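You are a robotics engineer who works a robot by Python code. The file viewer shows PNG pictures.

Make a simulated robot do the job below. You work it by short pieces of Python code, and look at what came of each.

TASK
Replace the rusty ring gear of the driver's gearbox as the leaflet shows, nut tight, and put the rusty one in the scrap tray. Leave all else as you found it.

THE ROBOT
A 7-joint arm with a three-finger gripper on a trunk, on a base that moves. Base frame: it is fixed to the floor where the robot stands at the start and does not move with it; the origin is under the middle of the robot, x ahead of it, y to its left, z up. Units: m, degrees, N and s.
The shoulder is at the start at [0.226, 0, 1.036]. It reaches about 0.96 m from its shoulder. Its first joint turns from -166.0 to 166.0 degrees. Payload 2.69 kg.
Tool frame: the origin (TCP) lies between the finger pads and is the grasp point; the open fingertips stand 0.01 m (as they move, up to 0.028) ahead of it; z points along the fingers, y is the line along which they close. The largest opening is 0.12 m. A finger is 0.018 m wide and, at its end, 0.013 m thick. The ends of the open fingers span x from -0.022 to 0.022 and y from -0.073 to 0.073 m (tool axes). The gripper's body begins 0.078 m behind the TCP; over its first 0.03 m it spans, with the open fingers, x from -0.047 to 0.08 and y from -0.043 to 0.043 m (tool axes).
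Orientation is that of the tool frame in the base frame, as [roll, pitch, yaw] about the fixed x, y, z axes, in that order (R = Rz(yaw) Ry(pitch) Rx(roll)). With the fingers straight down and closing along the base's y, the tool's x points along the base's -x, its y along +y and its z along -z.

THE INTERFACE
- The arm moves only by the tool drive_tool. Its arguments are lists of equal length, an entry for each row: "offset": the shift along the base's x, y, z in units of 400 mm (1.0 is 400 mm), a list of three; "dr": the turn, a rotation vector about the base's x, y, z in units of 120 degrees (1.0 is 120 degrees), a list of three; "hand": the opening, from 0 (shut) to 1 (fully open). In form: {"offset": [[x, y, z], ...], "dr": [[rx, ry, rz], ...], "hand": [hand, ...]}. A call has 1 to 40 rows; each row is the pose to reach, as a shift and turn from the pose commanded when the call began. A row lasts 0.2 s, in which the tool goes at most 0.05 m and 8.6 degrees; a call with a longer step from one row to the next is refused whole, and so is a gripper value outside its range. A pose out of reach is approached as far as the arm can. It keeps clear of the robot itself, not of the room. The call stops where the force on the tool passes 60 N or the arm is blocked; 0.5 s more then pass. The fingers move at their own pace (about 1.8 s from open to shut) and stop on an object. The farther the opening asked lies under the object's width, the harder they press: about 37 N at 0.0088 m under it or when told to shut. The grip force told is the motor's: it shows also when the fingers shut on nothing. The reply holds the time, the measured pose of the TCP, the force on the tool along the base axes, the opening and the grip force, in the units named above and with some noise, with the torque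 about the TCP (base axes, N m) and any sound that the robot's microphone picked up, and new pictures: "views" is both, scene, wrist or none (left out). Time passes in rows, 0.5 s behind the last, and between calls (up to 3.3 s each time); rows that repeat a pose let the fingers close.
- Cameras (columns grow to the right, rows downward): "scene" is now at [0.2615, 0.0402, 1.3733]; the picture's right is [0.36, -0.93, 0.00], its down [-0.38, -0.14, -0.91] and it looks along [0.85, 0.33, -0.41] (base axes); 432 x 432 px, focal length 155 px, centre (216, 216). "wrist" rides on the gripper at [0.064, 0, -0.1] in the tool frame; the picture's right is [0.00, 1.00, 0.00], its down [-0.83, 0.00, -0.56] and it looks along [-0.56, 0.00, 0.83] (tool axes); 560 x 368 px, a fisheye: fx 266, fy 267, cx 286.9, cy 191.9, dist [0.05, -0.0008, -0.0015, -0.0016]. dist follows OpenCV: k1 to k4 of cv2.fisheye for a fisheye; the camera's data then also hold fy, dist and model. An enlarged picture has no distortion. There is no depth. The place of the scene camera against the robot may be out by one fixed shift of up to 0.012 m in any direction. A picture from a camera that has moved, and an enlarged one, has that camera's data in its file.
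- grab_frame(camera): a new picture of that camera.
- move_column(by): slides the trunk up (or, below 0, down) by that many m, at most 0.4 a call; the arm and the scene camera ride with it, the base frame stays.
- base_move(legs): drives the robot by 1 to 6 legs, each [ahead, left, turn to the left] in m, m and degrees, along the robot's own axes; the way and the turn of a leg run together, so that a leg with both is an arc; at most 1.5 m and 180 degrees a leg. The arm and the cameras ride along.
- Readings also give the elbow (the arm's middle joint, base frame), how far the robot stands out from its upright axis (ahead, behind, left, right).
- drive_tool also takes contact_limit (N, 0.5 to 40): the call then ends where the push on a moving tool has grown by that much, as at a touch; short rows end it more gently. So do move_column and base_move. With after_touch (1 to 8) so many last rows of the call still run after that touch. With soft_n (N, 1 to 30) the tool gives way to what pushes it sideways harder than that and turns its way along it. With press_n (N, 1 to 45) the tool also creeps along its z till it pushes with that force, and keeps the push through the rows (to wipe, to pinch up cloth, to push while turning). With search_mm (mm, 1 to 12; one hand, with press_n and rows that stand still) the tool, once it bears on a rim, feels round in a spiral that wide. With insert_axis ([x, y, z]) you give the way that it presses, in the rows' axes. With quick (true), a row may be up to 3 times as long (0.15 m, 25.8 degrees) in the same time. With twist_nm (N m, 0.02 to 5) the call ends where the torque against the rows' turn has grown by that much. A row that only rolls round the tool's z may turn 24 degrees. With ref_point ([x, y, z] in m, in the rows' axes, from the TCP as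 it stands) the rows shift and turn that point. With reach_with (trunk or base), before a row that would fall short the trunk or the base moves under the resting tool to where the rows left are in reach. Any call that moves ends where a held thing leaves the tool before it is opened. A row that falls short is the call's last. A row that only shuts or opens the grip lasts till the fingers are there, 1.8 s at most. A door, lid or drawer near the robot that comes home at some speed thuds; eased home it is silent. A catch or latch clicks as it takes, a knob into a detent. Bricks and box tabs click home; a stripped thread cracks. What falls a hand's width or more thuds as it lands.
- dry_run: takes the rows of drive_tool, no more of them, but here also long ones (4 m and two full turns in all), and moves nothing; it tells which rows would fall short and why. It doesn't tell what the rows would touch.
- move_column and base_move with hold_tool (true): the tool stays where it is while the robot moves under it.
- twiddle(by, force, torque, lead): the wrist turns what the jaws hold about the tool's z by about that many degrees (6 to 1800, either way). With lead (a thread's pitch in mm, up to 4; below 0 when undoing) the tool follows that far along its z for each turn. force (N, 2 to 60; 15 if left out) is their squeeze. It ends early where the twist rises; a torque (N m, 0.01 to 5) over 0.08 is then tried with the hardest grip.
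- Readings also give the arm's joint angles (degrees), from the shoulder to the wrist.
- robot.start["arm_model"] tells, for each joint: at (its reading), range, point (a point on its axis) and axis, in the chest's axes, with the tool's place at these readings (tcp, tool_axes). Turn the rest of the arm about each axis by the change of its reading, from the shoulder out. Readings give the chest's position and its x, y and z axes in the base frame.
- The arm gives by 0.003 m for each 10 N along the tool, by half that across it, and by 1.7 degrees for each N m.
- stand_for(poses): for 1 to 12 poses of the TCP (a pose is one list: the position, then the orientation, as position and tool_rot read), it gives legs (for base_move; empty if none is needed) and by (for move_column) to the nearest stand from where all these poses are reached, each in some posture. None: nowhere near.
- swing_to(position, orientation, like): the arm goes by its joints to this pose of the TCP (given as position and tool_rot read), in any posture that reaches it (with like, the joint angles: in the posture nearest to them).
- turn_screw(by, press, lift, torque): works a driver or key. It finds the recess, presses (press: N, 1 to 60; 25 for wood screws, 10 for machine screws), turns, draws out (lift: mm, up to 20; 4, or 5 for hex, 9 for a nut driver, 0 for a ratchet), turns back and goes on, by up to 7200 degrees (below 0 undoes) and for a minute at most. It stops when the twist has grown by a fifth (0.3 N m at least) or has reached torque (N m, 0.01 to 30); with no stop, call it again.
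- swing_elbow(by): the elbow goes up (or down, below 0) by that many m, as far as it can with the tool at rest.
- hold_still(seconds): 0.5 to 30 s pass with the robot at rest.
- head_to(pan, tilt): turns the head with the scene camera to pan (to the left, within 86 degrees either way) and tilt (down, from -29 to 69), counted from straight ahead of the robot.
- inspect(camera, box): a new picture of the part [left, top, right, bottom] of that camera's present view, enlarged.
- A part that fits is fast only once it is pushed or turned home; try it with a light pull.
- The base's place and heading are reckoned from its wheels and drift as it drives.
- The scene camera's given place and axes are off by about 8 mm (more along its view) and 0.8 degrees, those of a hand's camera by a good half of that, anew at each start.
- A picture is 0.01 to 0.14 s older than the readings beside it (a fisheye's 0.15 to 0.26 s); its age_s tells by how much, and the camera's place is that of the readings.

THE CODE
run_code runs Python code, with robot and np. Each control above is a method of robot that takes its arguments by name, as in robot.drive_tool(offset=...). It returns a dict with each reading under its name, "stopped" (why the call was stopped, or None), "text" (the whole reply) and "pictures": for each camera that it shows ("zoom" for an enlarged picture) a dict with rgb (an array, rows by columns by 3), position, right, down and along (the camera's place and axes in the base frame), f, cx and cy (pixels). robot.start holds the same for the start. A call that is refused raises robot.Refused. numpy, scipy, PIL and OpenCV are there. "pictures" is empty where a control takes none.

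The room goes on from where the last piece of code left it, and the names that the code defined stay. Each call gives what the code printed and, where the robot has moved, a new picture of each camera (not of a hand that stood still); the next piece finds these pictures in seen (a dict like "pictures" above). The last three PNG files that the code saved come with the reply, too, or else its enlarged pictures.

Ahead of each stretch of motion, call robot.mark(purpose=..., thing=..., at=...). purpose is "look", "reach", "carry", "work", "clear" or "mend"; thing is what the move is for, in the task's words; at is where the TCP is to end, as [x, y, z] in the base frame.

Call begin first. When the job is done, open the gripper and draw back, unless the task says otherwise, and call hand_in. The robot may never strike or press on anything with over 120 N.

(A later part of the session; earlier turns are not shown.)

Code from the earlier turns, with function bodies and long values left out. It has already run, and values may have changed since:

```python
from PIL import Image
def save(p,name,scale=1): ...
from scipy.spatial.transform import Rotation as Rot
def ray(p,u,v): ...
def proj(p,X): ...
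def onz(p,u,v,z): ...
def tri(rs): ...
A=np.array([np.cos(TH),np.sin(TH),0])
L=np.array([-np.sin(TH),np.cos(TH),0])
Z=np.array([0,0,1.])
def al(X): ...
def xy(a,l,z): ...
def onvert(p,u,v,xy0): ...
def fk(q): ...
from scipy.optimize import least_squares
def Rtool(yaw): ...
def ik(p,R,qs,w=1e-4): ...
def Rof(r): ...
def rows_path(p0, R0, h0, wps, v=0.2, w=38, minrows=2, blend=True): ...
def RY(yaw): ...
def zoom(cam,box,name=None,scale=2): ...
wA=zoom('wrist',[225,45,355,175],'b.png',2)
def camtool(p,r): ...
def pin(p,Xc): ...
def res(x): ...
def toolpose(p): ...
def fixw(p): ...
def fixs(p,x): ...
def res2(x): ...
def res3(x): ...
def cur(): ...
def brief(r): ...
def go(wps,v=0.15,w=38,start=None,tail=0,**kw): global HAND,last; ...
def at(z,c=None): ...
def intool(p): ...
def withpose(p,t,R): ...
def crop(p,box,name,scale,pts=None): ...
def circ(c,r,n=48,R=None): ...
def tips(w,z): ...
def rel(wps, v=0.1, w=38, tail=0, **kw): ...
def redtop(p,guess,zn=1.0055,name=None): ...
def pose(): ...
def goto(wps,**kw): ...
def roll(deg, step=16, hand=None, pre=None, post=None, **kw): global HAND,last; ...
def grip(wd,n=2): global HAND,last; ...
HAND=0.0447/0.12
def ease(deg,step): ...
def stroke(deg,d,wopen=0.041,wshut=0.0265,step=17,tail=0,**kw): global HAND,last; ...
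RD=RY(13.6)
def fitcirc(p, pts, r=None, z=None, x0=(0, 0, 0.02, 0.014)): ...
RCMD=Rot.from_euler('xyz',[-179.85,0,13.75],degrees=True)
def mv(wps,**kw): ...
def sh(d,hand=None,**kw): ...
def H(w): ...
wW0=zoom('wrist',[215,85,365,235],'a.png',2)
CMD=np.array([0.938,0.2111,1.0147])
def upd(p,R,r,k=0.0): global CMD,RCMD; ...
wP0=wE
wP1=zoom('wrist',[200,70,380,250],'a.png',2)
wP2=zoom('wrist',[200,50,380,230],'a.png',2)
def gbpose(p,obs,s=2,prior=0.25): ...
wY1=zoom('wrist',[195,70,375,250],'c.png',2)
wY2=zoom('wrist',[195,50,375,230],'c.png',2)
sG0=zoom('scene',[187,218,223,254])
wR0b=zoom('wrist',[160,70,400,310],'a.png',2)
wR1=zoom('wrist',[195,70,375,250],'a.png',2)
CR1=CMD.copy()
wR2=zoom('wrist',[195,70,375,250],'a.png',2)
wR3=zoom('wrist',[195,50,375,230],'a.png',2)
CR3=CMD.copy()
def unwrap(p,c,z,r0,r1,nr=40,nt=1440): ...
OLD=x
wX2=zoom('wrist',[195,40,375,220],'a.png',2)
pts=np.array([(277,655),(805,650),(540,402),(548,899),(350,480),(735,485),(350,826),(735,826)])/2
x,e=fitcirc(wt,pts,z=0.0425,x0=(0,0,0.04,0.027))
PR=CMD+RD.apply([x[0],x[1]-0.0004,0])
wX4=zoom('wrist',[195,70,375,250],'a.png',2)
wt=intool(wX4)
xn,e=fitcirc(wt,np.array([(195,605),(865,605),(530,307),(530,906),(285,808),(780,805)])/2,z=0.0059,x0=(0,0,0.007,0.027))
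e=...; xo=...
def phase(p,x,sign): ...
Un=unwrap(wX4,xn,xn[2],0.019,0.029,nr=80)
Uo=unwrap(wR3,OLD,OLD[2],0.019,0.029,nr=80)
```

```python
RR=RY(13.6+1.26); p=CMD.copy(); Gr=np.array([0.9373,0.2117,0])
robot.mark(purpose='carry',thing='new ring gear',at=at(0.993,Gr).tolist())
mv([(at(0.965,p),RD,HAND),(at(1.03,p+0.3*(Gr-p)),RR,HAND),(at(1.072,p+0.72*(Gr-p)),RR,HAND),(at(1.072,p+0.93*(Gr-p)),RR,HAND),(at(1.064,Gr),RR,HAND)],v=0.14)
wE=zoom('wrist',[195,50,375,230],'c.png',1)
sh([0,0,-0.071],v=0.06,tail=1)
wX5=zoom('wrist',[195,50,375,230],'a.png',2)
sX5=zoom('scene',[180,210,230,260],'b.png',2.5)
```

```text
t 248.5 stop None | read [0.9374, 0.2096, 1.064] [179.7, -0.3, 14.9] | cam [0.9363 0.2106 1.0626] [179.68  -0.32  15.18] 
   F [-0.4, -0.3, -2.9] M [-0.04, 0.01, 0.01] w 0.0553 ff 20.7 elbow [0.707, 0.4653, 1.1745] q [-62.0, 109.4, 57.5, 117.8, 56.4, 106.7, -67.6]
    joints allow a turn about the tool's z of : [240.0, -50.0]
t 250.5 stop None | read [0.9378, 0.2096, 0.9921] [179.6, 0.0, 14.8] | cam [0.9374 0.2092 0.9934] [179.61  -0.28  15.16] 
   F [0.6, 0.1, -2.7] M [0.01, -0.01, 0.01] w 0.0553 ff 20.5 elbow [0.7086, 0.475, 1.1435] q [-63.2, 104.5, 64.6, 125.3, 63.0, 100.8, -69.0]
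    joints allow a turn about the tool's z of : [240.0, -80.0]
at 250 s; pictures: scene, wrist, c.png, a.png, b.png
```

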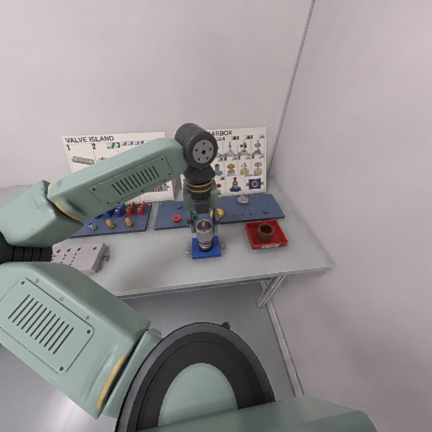

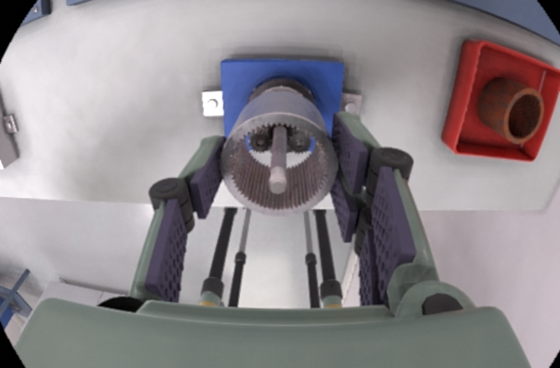

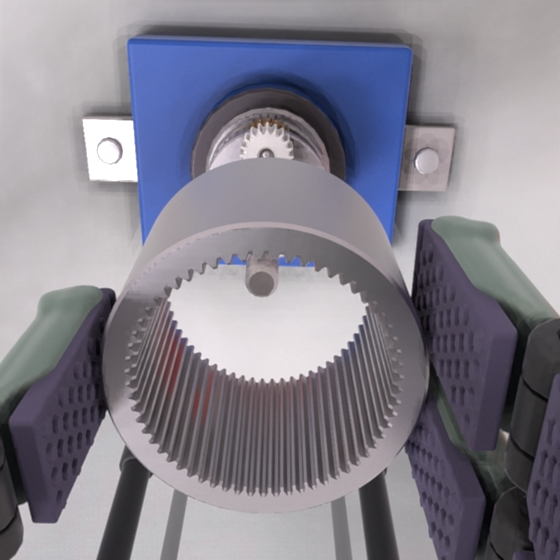

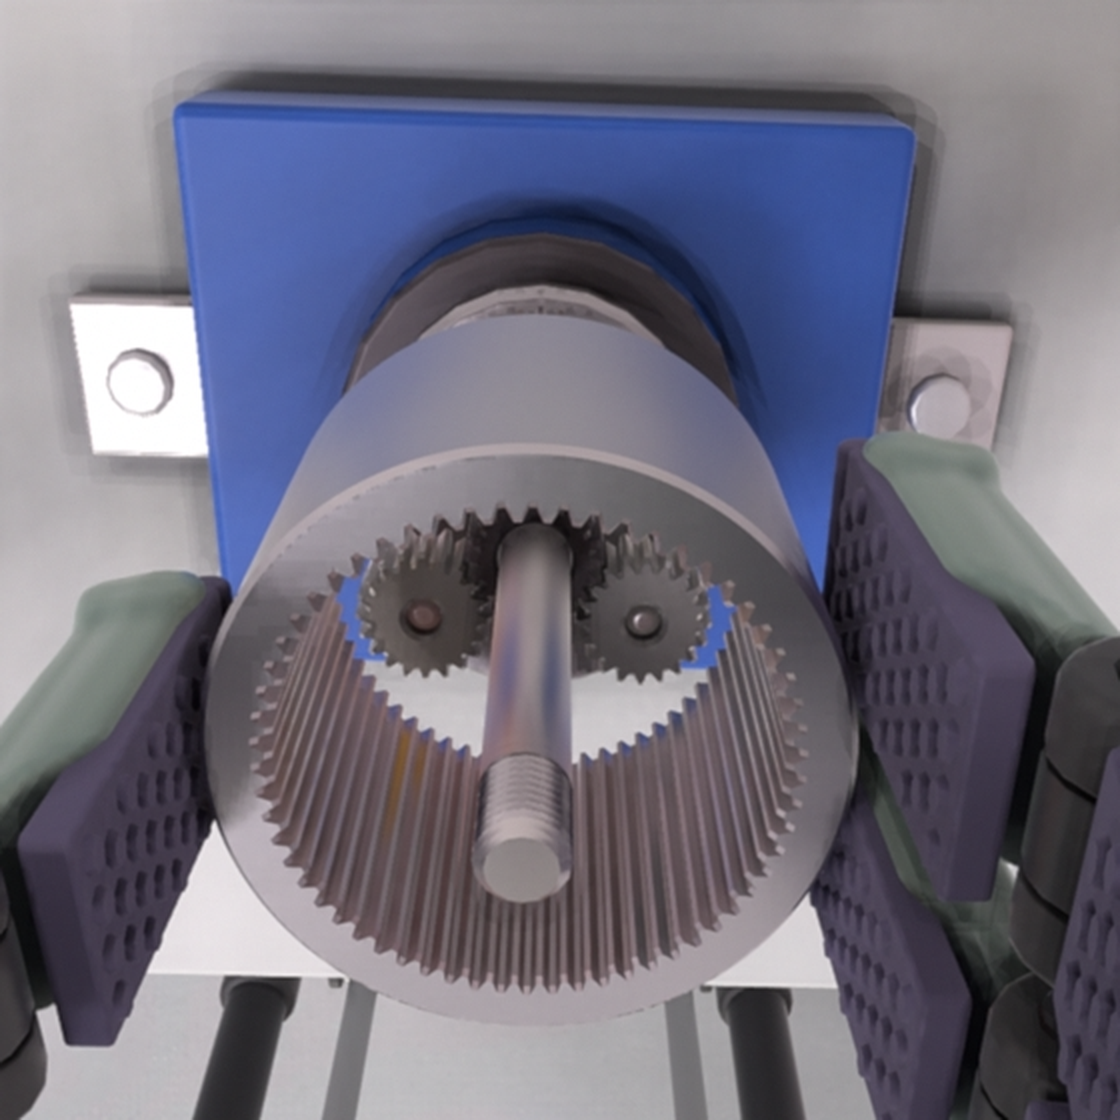

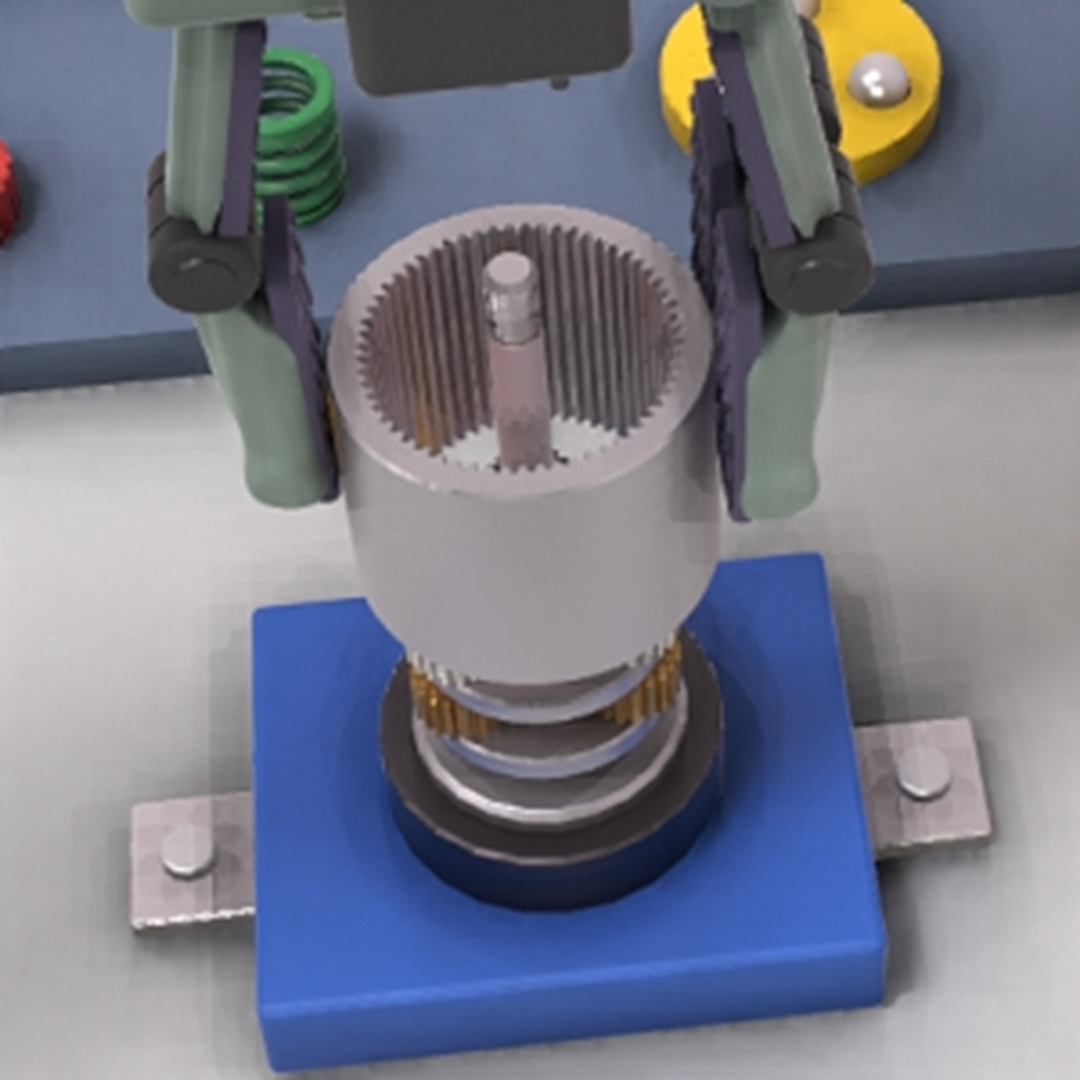

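```python
DATA=[(wR3,dict(top=(526,889),bL=(140,395),bR=(952,399),cL=(169,122),cR=(919,126),pL=(428,627),pR=(652,626))),
(wX5,dict(top=(521,869),bL=(139,382),bR=(940,406),cL=(176,111),cR=(914,134),pL=(423,615),pR=(644,622))),
(wR1,dict(bL=(42,358),cL=(61,32),cR=(1010,34),pL=(383,700),pR=(675,700),pF=(526,461))),
(wR2,dict(top=(529,970),bL=(93,303),pL=(413,584),pR=(672,585))),
(wR0b,dict(top=(520,928),bL=(201,267),cL=(214,31),cR=(904,34),pL=(446,516),pR=(658,516),pF=(548,341))),
(wP0,dict(top=(503,830),bL=(89,271),bR=(948,275))),
(wP1,dict(top=(472,845),bL=(69,268),bR=(941,273))),
(wP2,dict(bL=(161,319),bR=(861,323),cL=(193,78),cR=(826,80))),
(wY2,dict(bL=(203,327),bR=(891,329),cL=(236,92),cR=(856,92),pF=(542,329))),
(wY1,dict(top=(508,968),bL=(85,308),cL=(111,10),cR=(962,12))),
(wW0,dict(top=(482,630),bL=(35,131),bR=(983,147))),
(wA,dict(top=(554,853),bL=(139,497),bR=(950,508),cL=(189,230),cR=(909,234))),
]
def model(m):
    return dict(top=(0,0,0),bL=(0,-m[0],m[1]),bR=(0,m[0],m[1]),cL=(m[2],-m[3],m[4]),cR=(m[2],m[3],m[4]),pL=(-m[5]/2,-m[5]*.866,m[6]),pR=(-m[5]/2,m[5]*.866,m[6]),pF=(m[5],0,m[6]))
def resb(x):
    M=model(x[:7]); out=[]; P=x[7:].reshape(-1,6)
    for (p,o),y in zip(DATA,P):
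        q=intool(p); R=Rot.from_rotvec(y[3:])
        for k,uv in o.items(): out+=list((proj(q,y[:3]+R.apply(M[k]))[0]-np.array(uv)/2)/(1.0 if k[0]=='c' else 0.6))
        out+=list(np.degrees(y[3:5]-P[:,3:5].mean(0))/0.3)
    out+=[(P[0,2]-P[2,2]-0.046)/0.0005,(P[3,2]-P[2,2]-0.022)/0.0005,(P[7,2]-P[6,2]-0.058)/0.0005,(P[8,2]-P[9,2]-0.072)/0.0005]
    return np.array(out)
x0=np.r_[0.0615,0.1345,0.0388,0.0487,0.121,0.015,0.068,np.ravel([[0,0,z,0,0,0] for z in [-0.01,-0.01,-0.056,-0.034,-0.056,-0.019,-0.022,0.036,0.039,-0.033,0.011,0.083]])]
sb=least_squares(resb,x0,x_scale=0.001); GB=model(sb.x[:7]); print(sb.x[:7],np.sqrt((resb(sb.x)**2).mean()))
PB=sb.x[7:].reshape(-1,6)
for n,y in zip('R3 X5 R1 R2 R0 P0 P1 P2 Y2 Y1 W0 A'.split(),PB):
    print(n,(y[:3]*1000).round(2),np.degrees(y[3:]).round(2),'axis at planets',((y[:3]+Rot.from_rotvec(y[3:]).apply([0,0,0.068]))*1000).round(2))
```

```text
[0.0641 0.1411 0.0397 0.0512 0.1295 0.0155 0.0689] 0.4337440929424673
R3 [-3.02  0.62 -7.01] [ 0.33 -0.    0.14] axis at planets [-3.03  0.23 60.99]
X5 [-3.22  0.12 -3.85] [ 0.45 -0.07  1.6 ] axis at planets [-3.29 -0.41 64.15]
R1 [ -3.55   0.62 -52.85] [0.31 0.09 0.04] axis at planets [-3.45  0.25 15.15]
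R2 [ -2.68   1.56 -30.84] [ 0.4  -0.01  0.08] axis at planets [-2.69  1.09 37.15]
R0 [ -3.01  -0.98 -52.5 ] [0.34 0.12 0.2 ] axis at planets [-2.87 -1.38 15.49]
P0 [ -2.79   1.71 -15.78] [0.3  0.1  0.15] axis at planets [-2.67  1.35 52.22]
P1 [ -1.62  -0.33 -19.16] [0.26 0.14 0.2 ] axis at planets [-1.45 -0.64 48.84]
P2 [-1.11 -0.48 38.61] [ 0.32 -0.07  0.16] axis at planets [ -1.19  -0.85 106.61]
Y2 [-2.87  0.11 42.19] [ 0.38 -0.25  0.03] axis at planets [ -3.16  -0.34 110.19]
Y1 [ -3.21   0.22 -30.09] [ 0.4  -0.27  0.2 ] axis at planets [-3.53 -0.25 37.91]
W0 [-2.86  0.38 14.94] [ 0.   -0.2   0.75] axis at planets [-3.09  0.37 82.94]
A [-19.21   6.19  88.81] [0.21 0.16 0.49] axis at planets [-19.02   5.94 156.81]
at 250 s; pictures: none, as the robot has not moved
```

```python
RFIX=Rot.from_rotvec(A*np.radians(0.3))
RR2=RFIX*RCMD
p=CMD+0.0004*L-0.0001*A
robot.mark(purpose='work',thing='new ring gear onto the planets',at=at(0.944,p).tolist())
mv([(at(CMD[2]-0.003,p),RR2,HAND),(at(CMD[2]-0.022,p),RR2,HAND)],v=0.01,contact_limit=3.5)
wX6=zoom('wrist',[195,70,375,250],'a.png',2)
sX6=zoom('scene',[180,210,230,260],'b.png',2.5)
```

```text
t 253.7 stop None | read [0.9344, 0.211, 0.9698] [-180.0, -0.2, 14.9] | cam [0.9347 0.2101 0.9704] [-179.84   -0.36   15.22] 
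   F [0.4, -0.4, -2.6] M [0.0, 0.0, 0.0] w 0.0553 ff 19.9 elbow [0.7031, 0.4816, 1.1344] q [-63.6, 103.3, 67.2, 127.7, 65.6, 99.1, -69.5]
    joints allow a turn about the tool's z of : [240.0, -90.0]
at 254 s; pictures: scene, wrist, a.png, b.png
```

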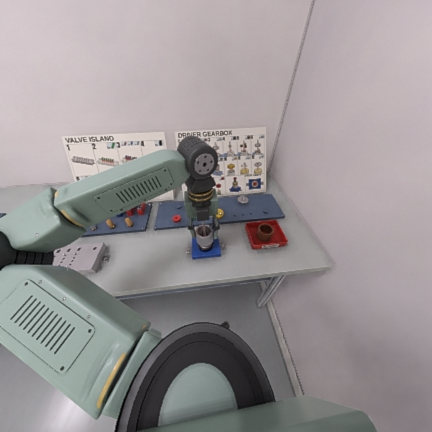

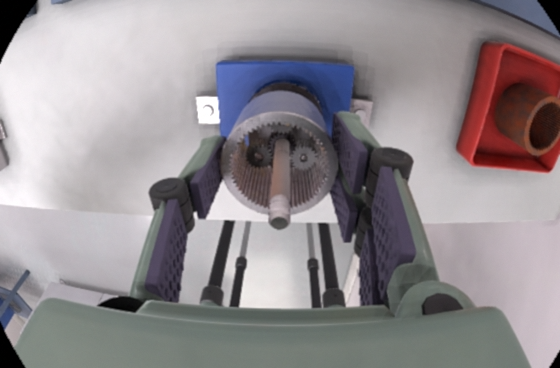

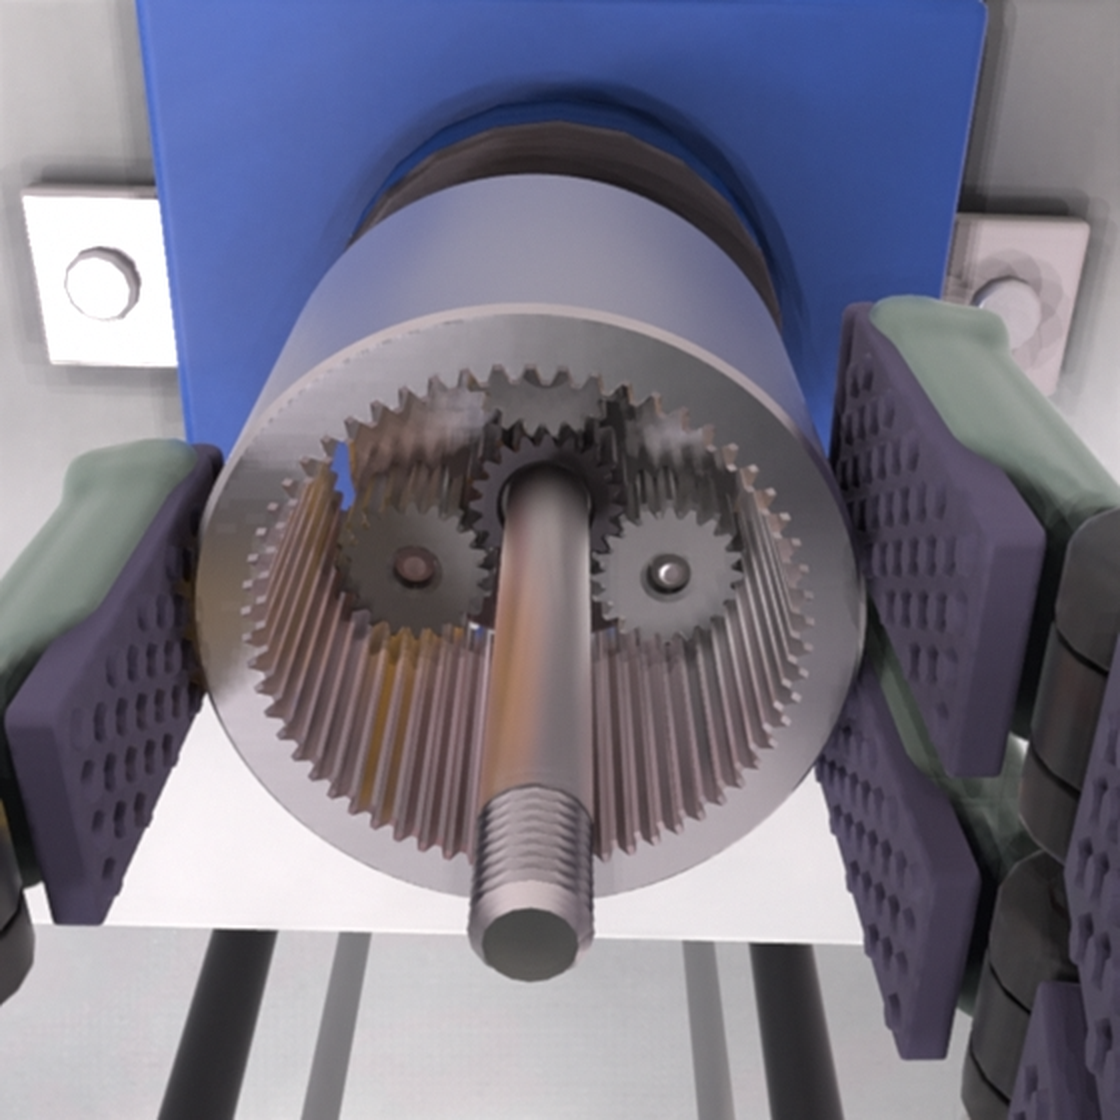

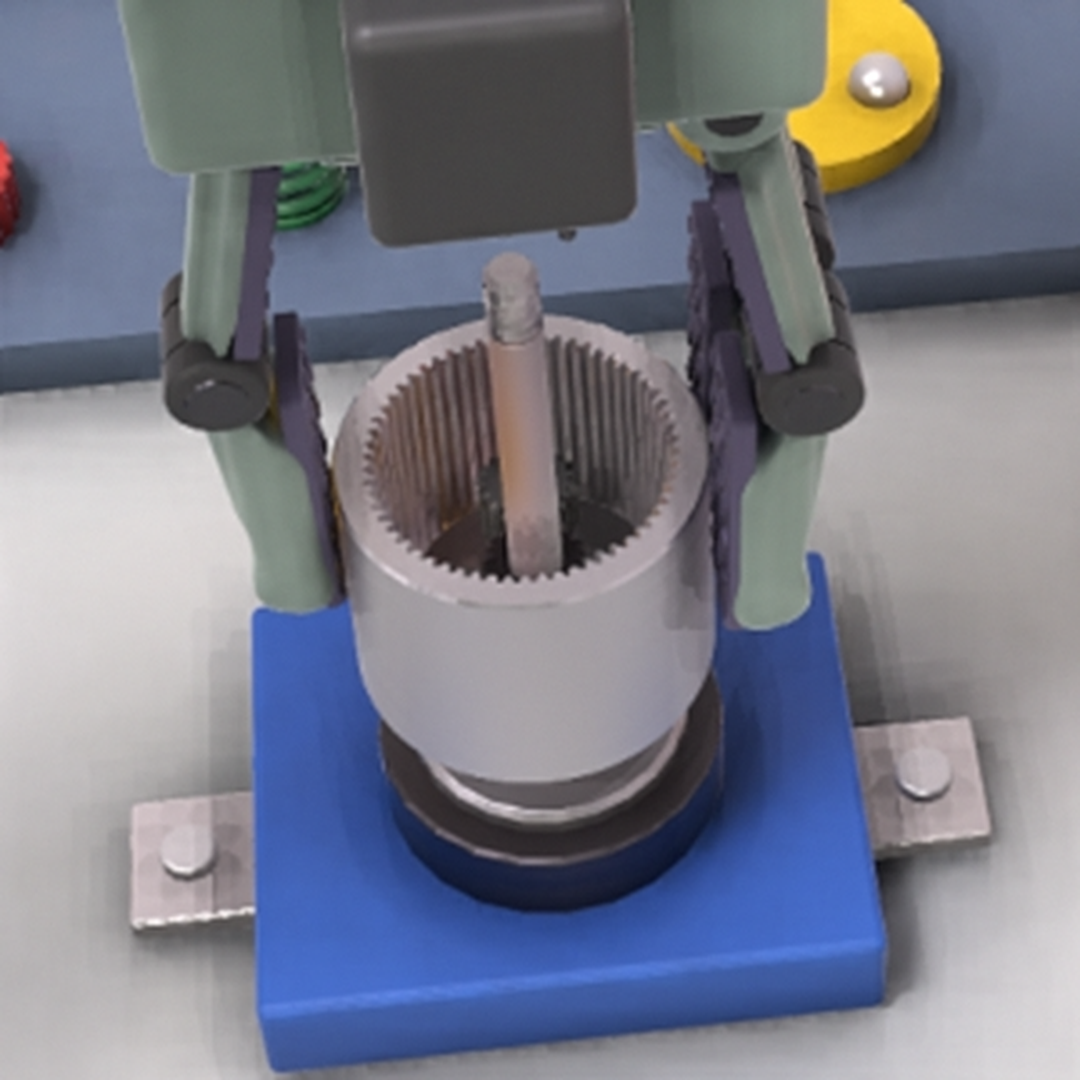

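```python
def gbpose(p,obs,s=2,tilt=(0.2,-0.05),sig=0.3):
    q=intool(p)
    def f(x):
        R=Rot.from_rotvec(x[3:]); out=[]
        for k,uv in obs.items(): out+=list((proj(q,x[:3]+R.apply(GB[k]))[0]-np.array(uv)/s)/(1.0 if k[0]=='c' else 0.6))
        return np.r_[out,(np.degrees(x[3:5])-tilt)/sig]
    r=least_squares(f,[0,0,0.0,0,0,0],x_scale=0.001); y=r.x
    print('top',(y[:3]*1000).round(2),'rot',np.degrees(y[3:]).round(2),'axis at planets',((y[:3]+Rot.from_rotvec(y[3:]).apply([0,0,0.068]))*1000).round(2),'res',np.abs(f(y)).max().round(2))
    return y
y=gbpose(wX6,dict(top=(530,945),bL=(101,284),cR=(987,8),pL=(414,567),pR=(668,572)))
ax=(y[:3]+Rot.from_rotvec(y[3:]).apply([0,0,0.068]))
d=np.clip(np.array([ax[0]+0.0031,ax[1]-0.0004])*0.7,-0.0008,0.0008); print(d)
p=CMD+RD.apply([d[0],d[1],0])
mv([(at(CMD[2]-0.003,p),RCMD,HAND),(at(CMD[2]-0.032,p),RCMD,HAND)],v=0.012,contact_limit=4.5)
wX7=zoom('wrist',[195,70,375,250],'a.png',2)
sX7=zoom('scene',[180,210,230,260],'b.png',2.5)
```

```text
top [ -2.3    1.49 -28.78] rot [0.11 0.08 1.51] axis at planets [-2.2   1.36 39.22] res 3.32
[0.0006 0.0007]
t 257.1 stop stopped in row 14: the force on the tool changed by as much as was asked; the commanded pose now lies on the row's line, as far along as the tool got | read [0.9372, 0.2112, 0.9471] [-180.0, -0.2, 14.9] | cam [0.9372 0.2105 0.9471] [-179.8    -0.31   15.24] 
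   F [-1.0, 0.9, -3.7] M [0.0, -0.04, -0.02] w 0.0553 ff 19.7 elbow [0.7042, 0.4799, 1.1236] q [-63.7, 101.9, 70.3, 129.1, 68.4, 97.3, -69.8]
    joints allow a turn about the tool's z of : [240.0, -110.0]
    stopped in row 14 : the force on the tool changed by as much as was asked; the commanded pose now lies on the row's line, as far along as the tool got
at 257 s; pictures: scene, wrist, a.png, b.png
```

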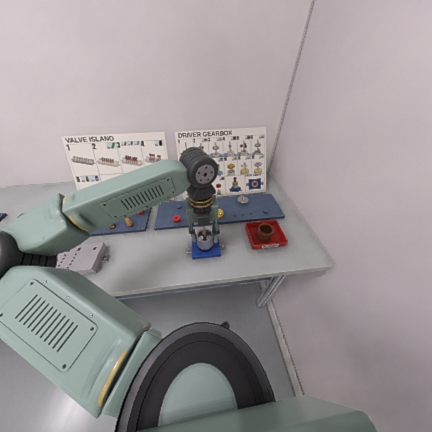

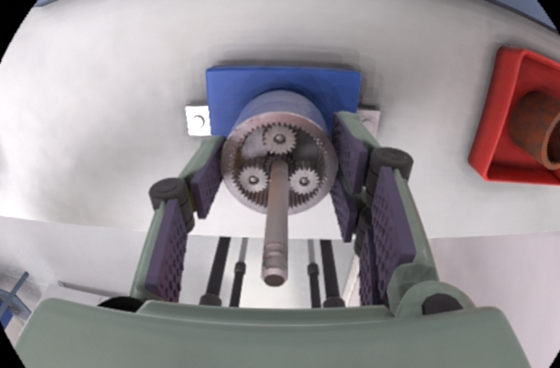

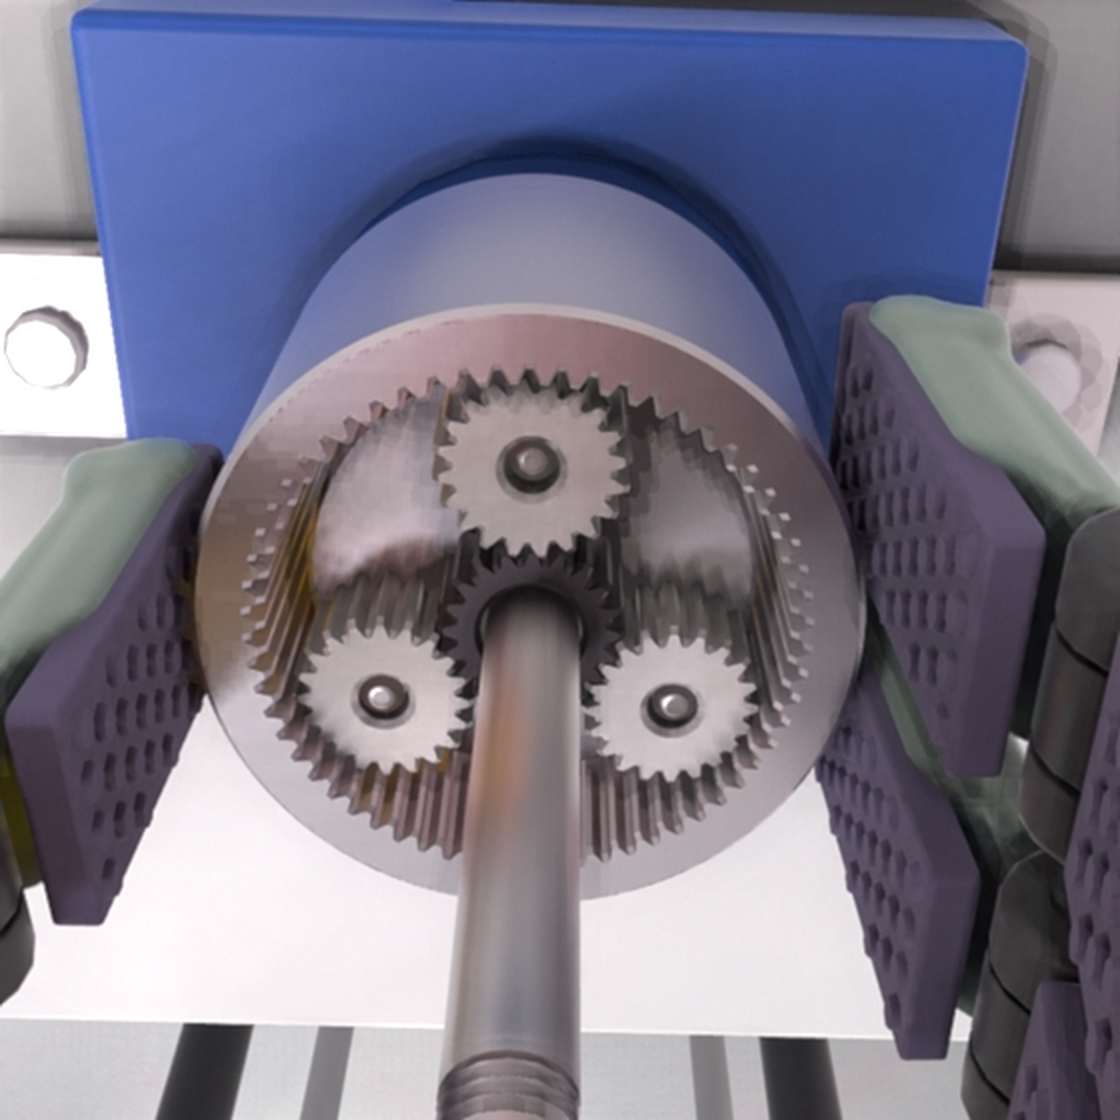

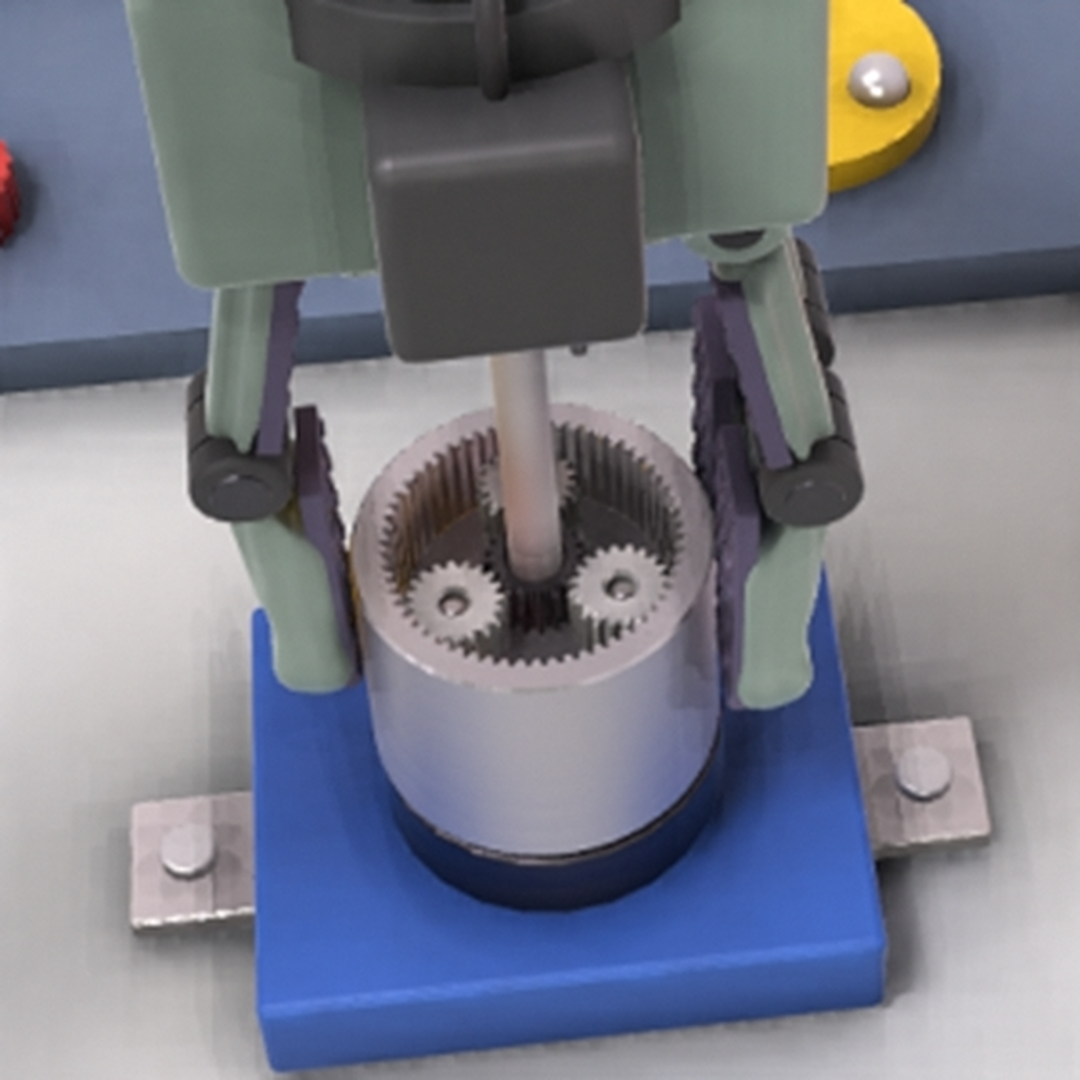

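```python
sh(-0.0003*A-0.003*Z,v=0.004,tail=2,contact_limit=9)
wX8=zoom('wrist',[195,70,375,250],'a.png',2)
sX8=zoom('scene',[187,218,223,254],'b.png',2.5)
save(sG0,'c.png',2.5); print(sG0['position'],sX8['position'])
```

```text
t 258.9 stop None | read [0.9377, 0.2111, 0.9455] [179.9, -0.2, 14.9] | cam [0.9363 0.2103 0.9453] [-180.     -0.37   15.18] 
   F [-0.5, 0.2, 1.6] M [-0.05, 0.01, 0.03] w 0.0553 ff 19.6 elbow [0.7063, 0.4841, 1.1231] q [-63.7, 101.8, 70.5, 129.1, 68.6, 97.1, -69.7]
    mean force : [-0.32, 0.21, 0.11]
    joints allow a turn about the tool's z of : [240.0, -110.0]
[0.6273 0.1408 1.3344] [0.6272 0.1409 1.3365]
at 259 s; pictures: scene, wrist, a.png, b.png, c.png
```

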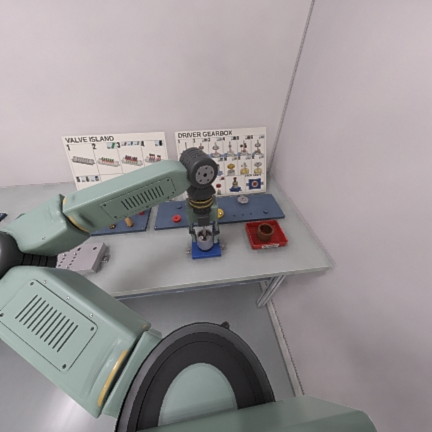

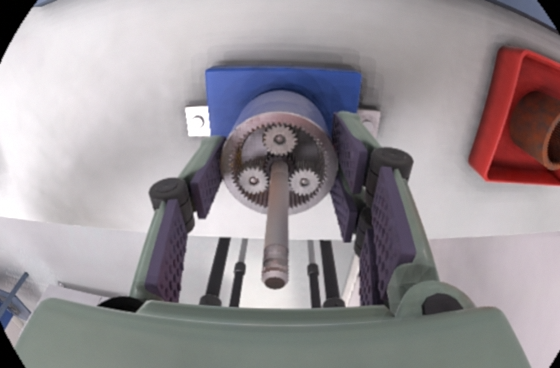

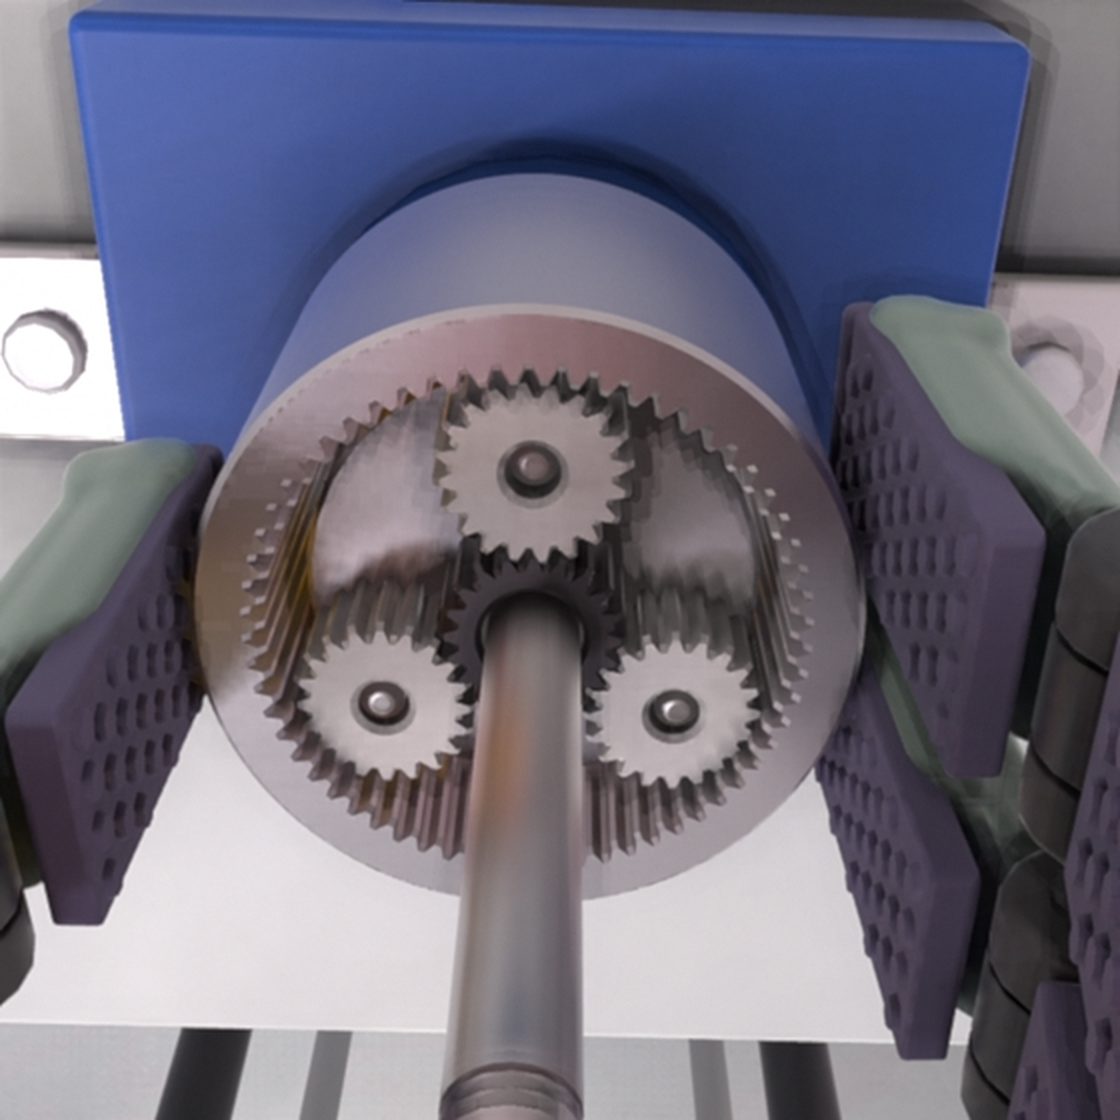

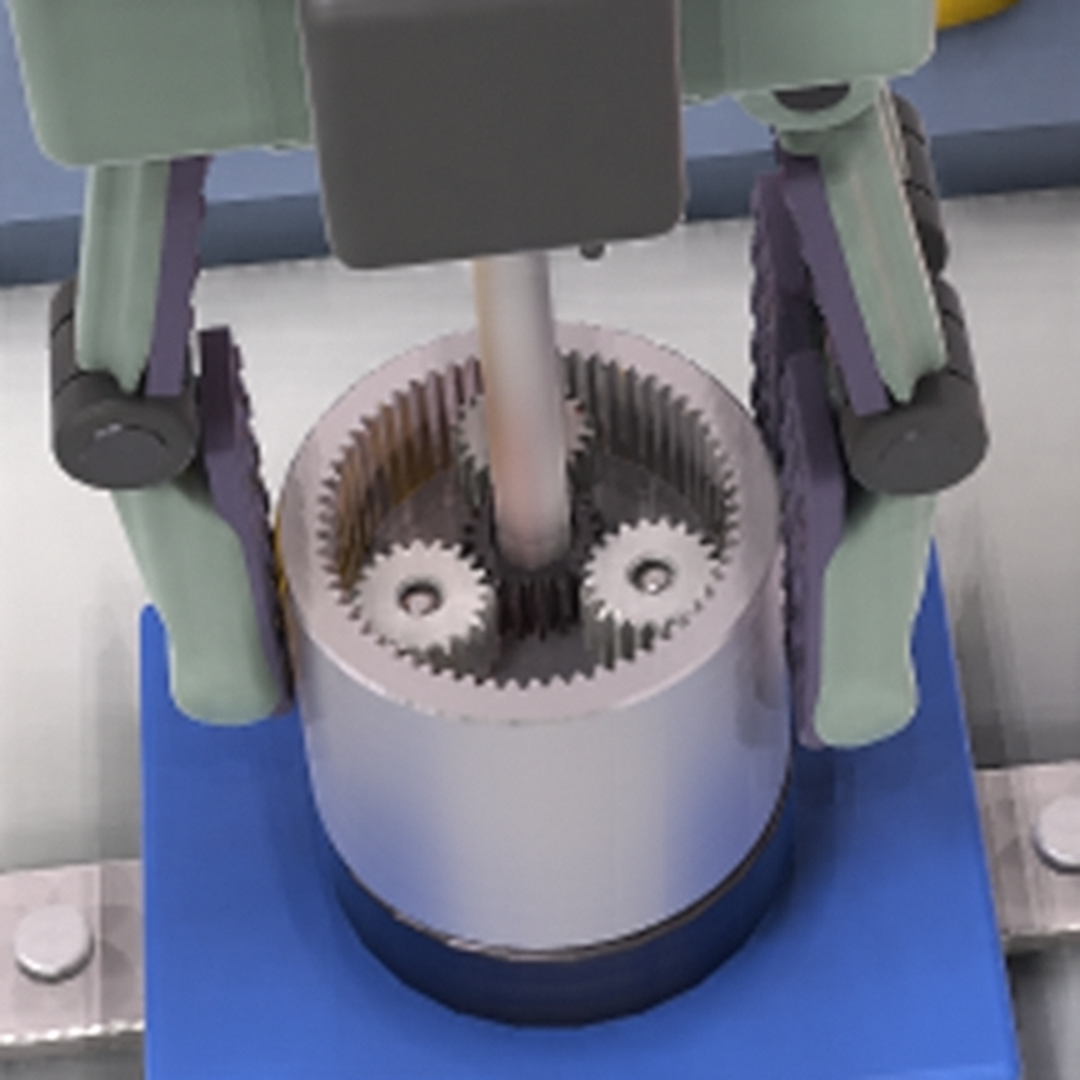

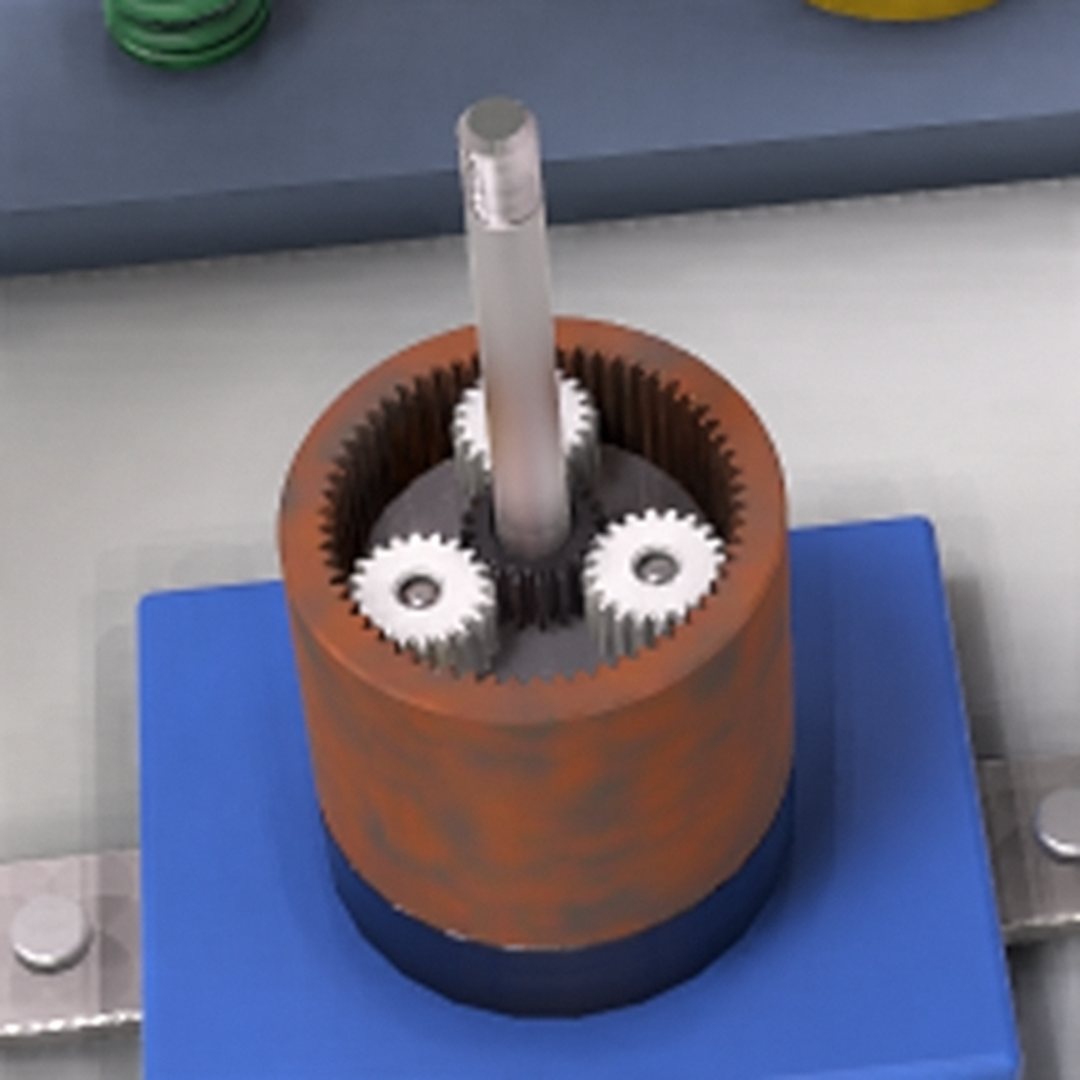

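```python
p=CMD-0.0013*A-0.0003*L
mv([(at(CMD[2]+0.0012,p+0.0005*A),RCMD,HAND),(at(CMD[2]+0.0012,p),RCMD,HAND),(at(CMD[2]-0.0008,p),RCMD,HAND)],v=0.005,tail=1)
wX9=zoom('wrist',[195,70,375,250],'a.png',2)
sX9=zoom('scene',[187,218,223,254],'b.png',2.5); print(sX9['position'])
```

```text
t 260.4 stop None | read [0.9374, 0.2109, 0.9462] [-180.0, -0.2, 14.9] | cam [0.9366 0.2096 0.9456] [-179.84   -0.31   15.13] 
   F [0.7, 2.2, 2.0] M [-0.02, -0.02, 0.0] w 0.0553 ff 19.9 elbow [0.708, 0.485, 1.1237] q [-63.7, 101.9, 70.4, 129.3, 68.5, 97.1, -69.9]
    joints allow a turn about the tool's z of : [240.0, -110.0]
[0.627  0.141  1.3366]
at 260 s; pictures: scene, wrist, a.png, b.png
```

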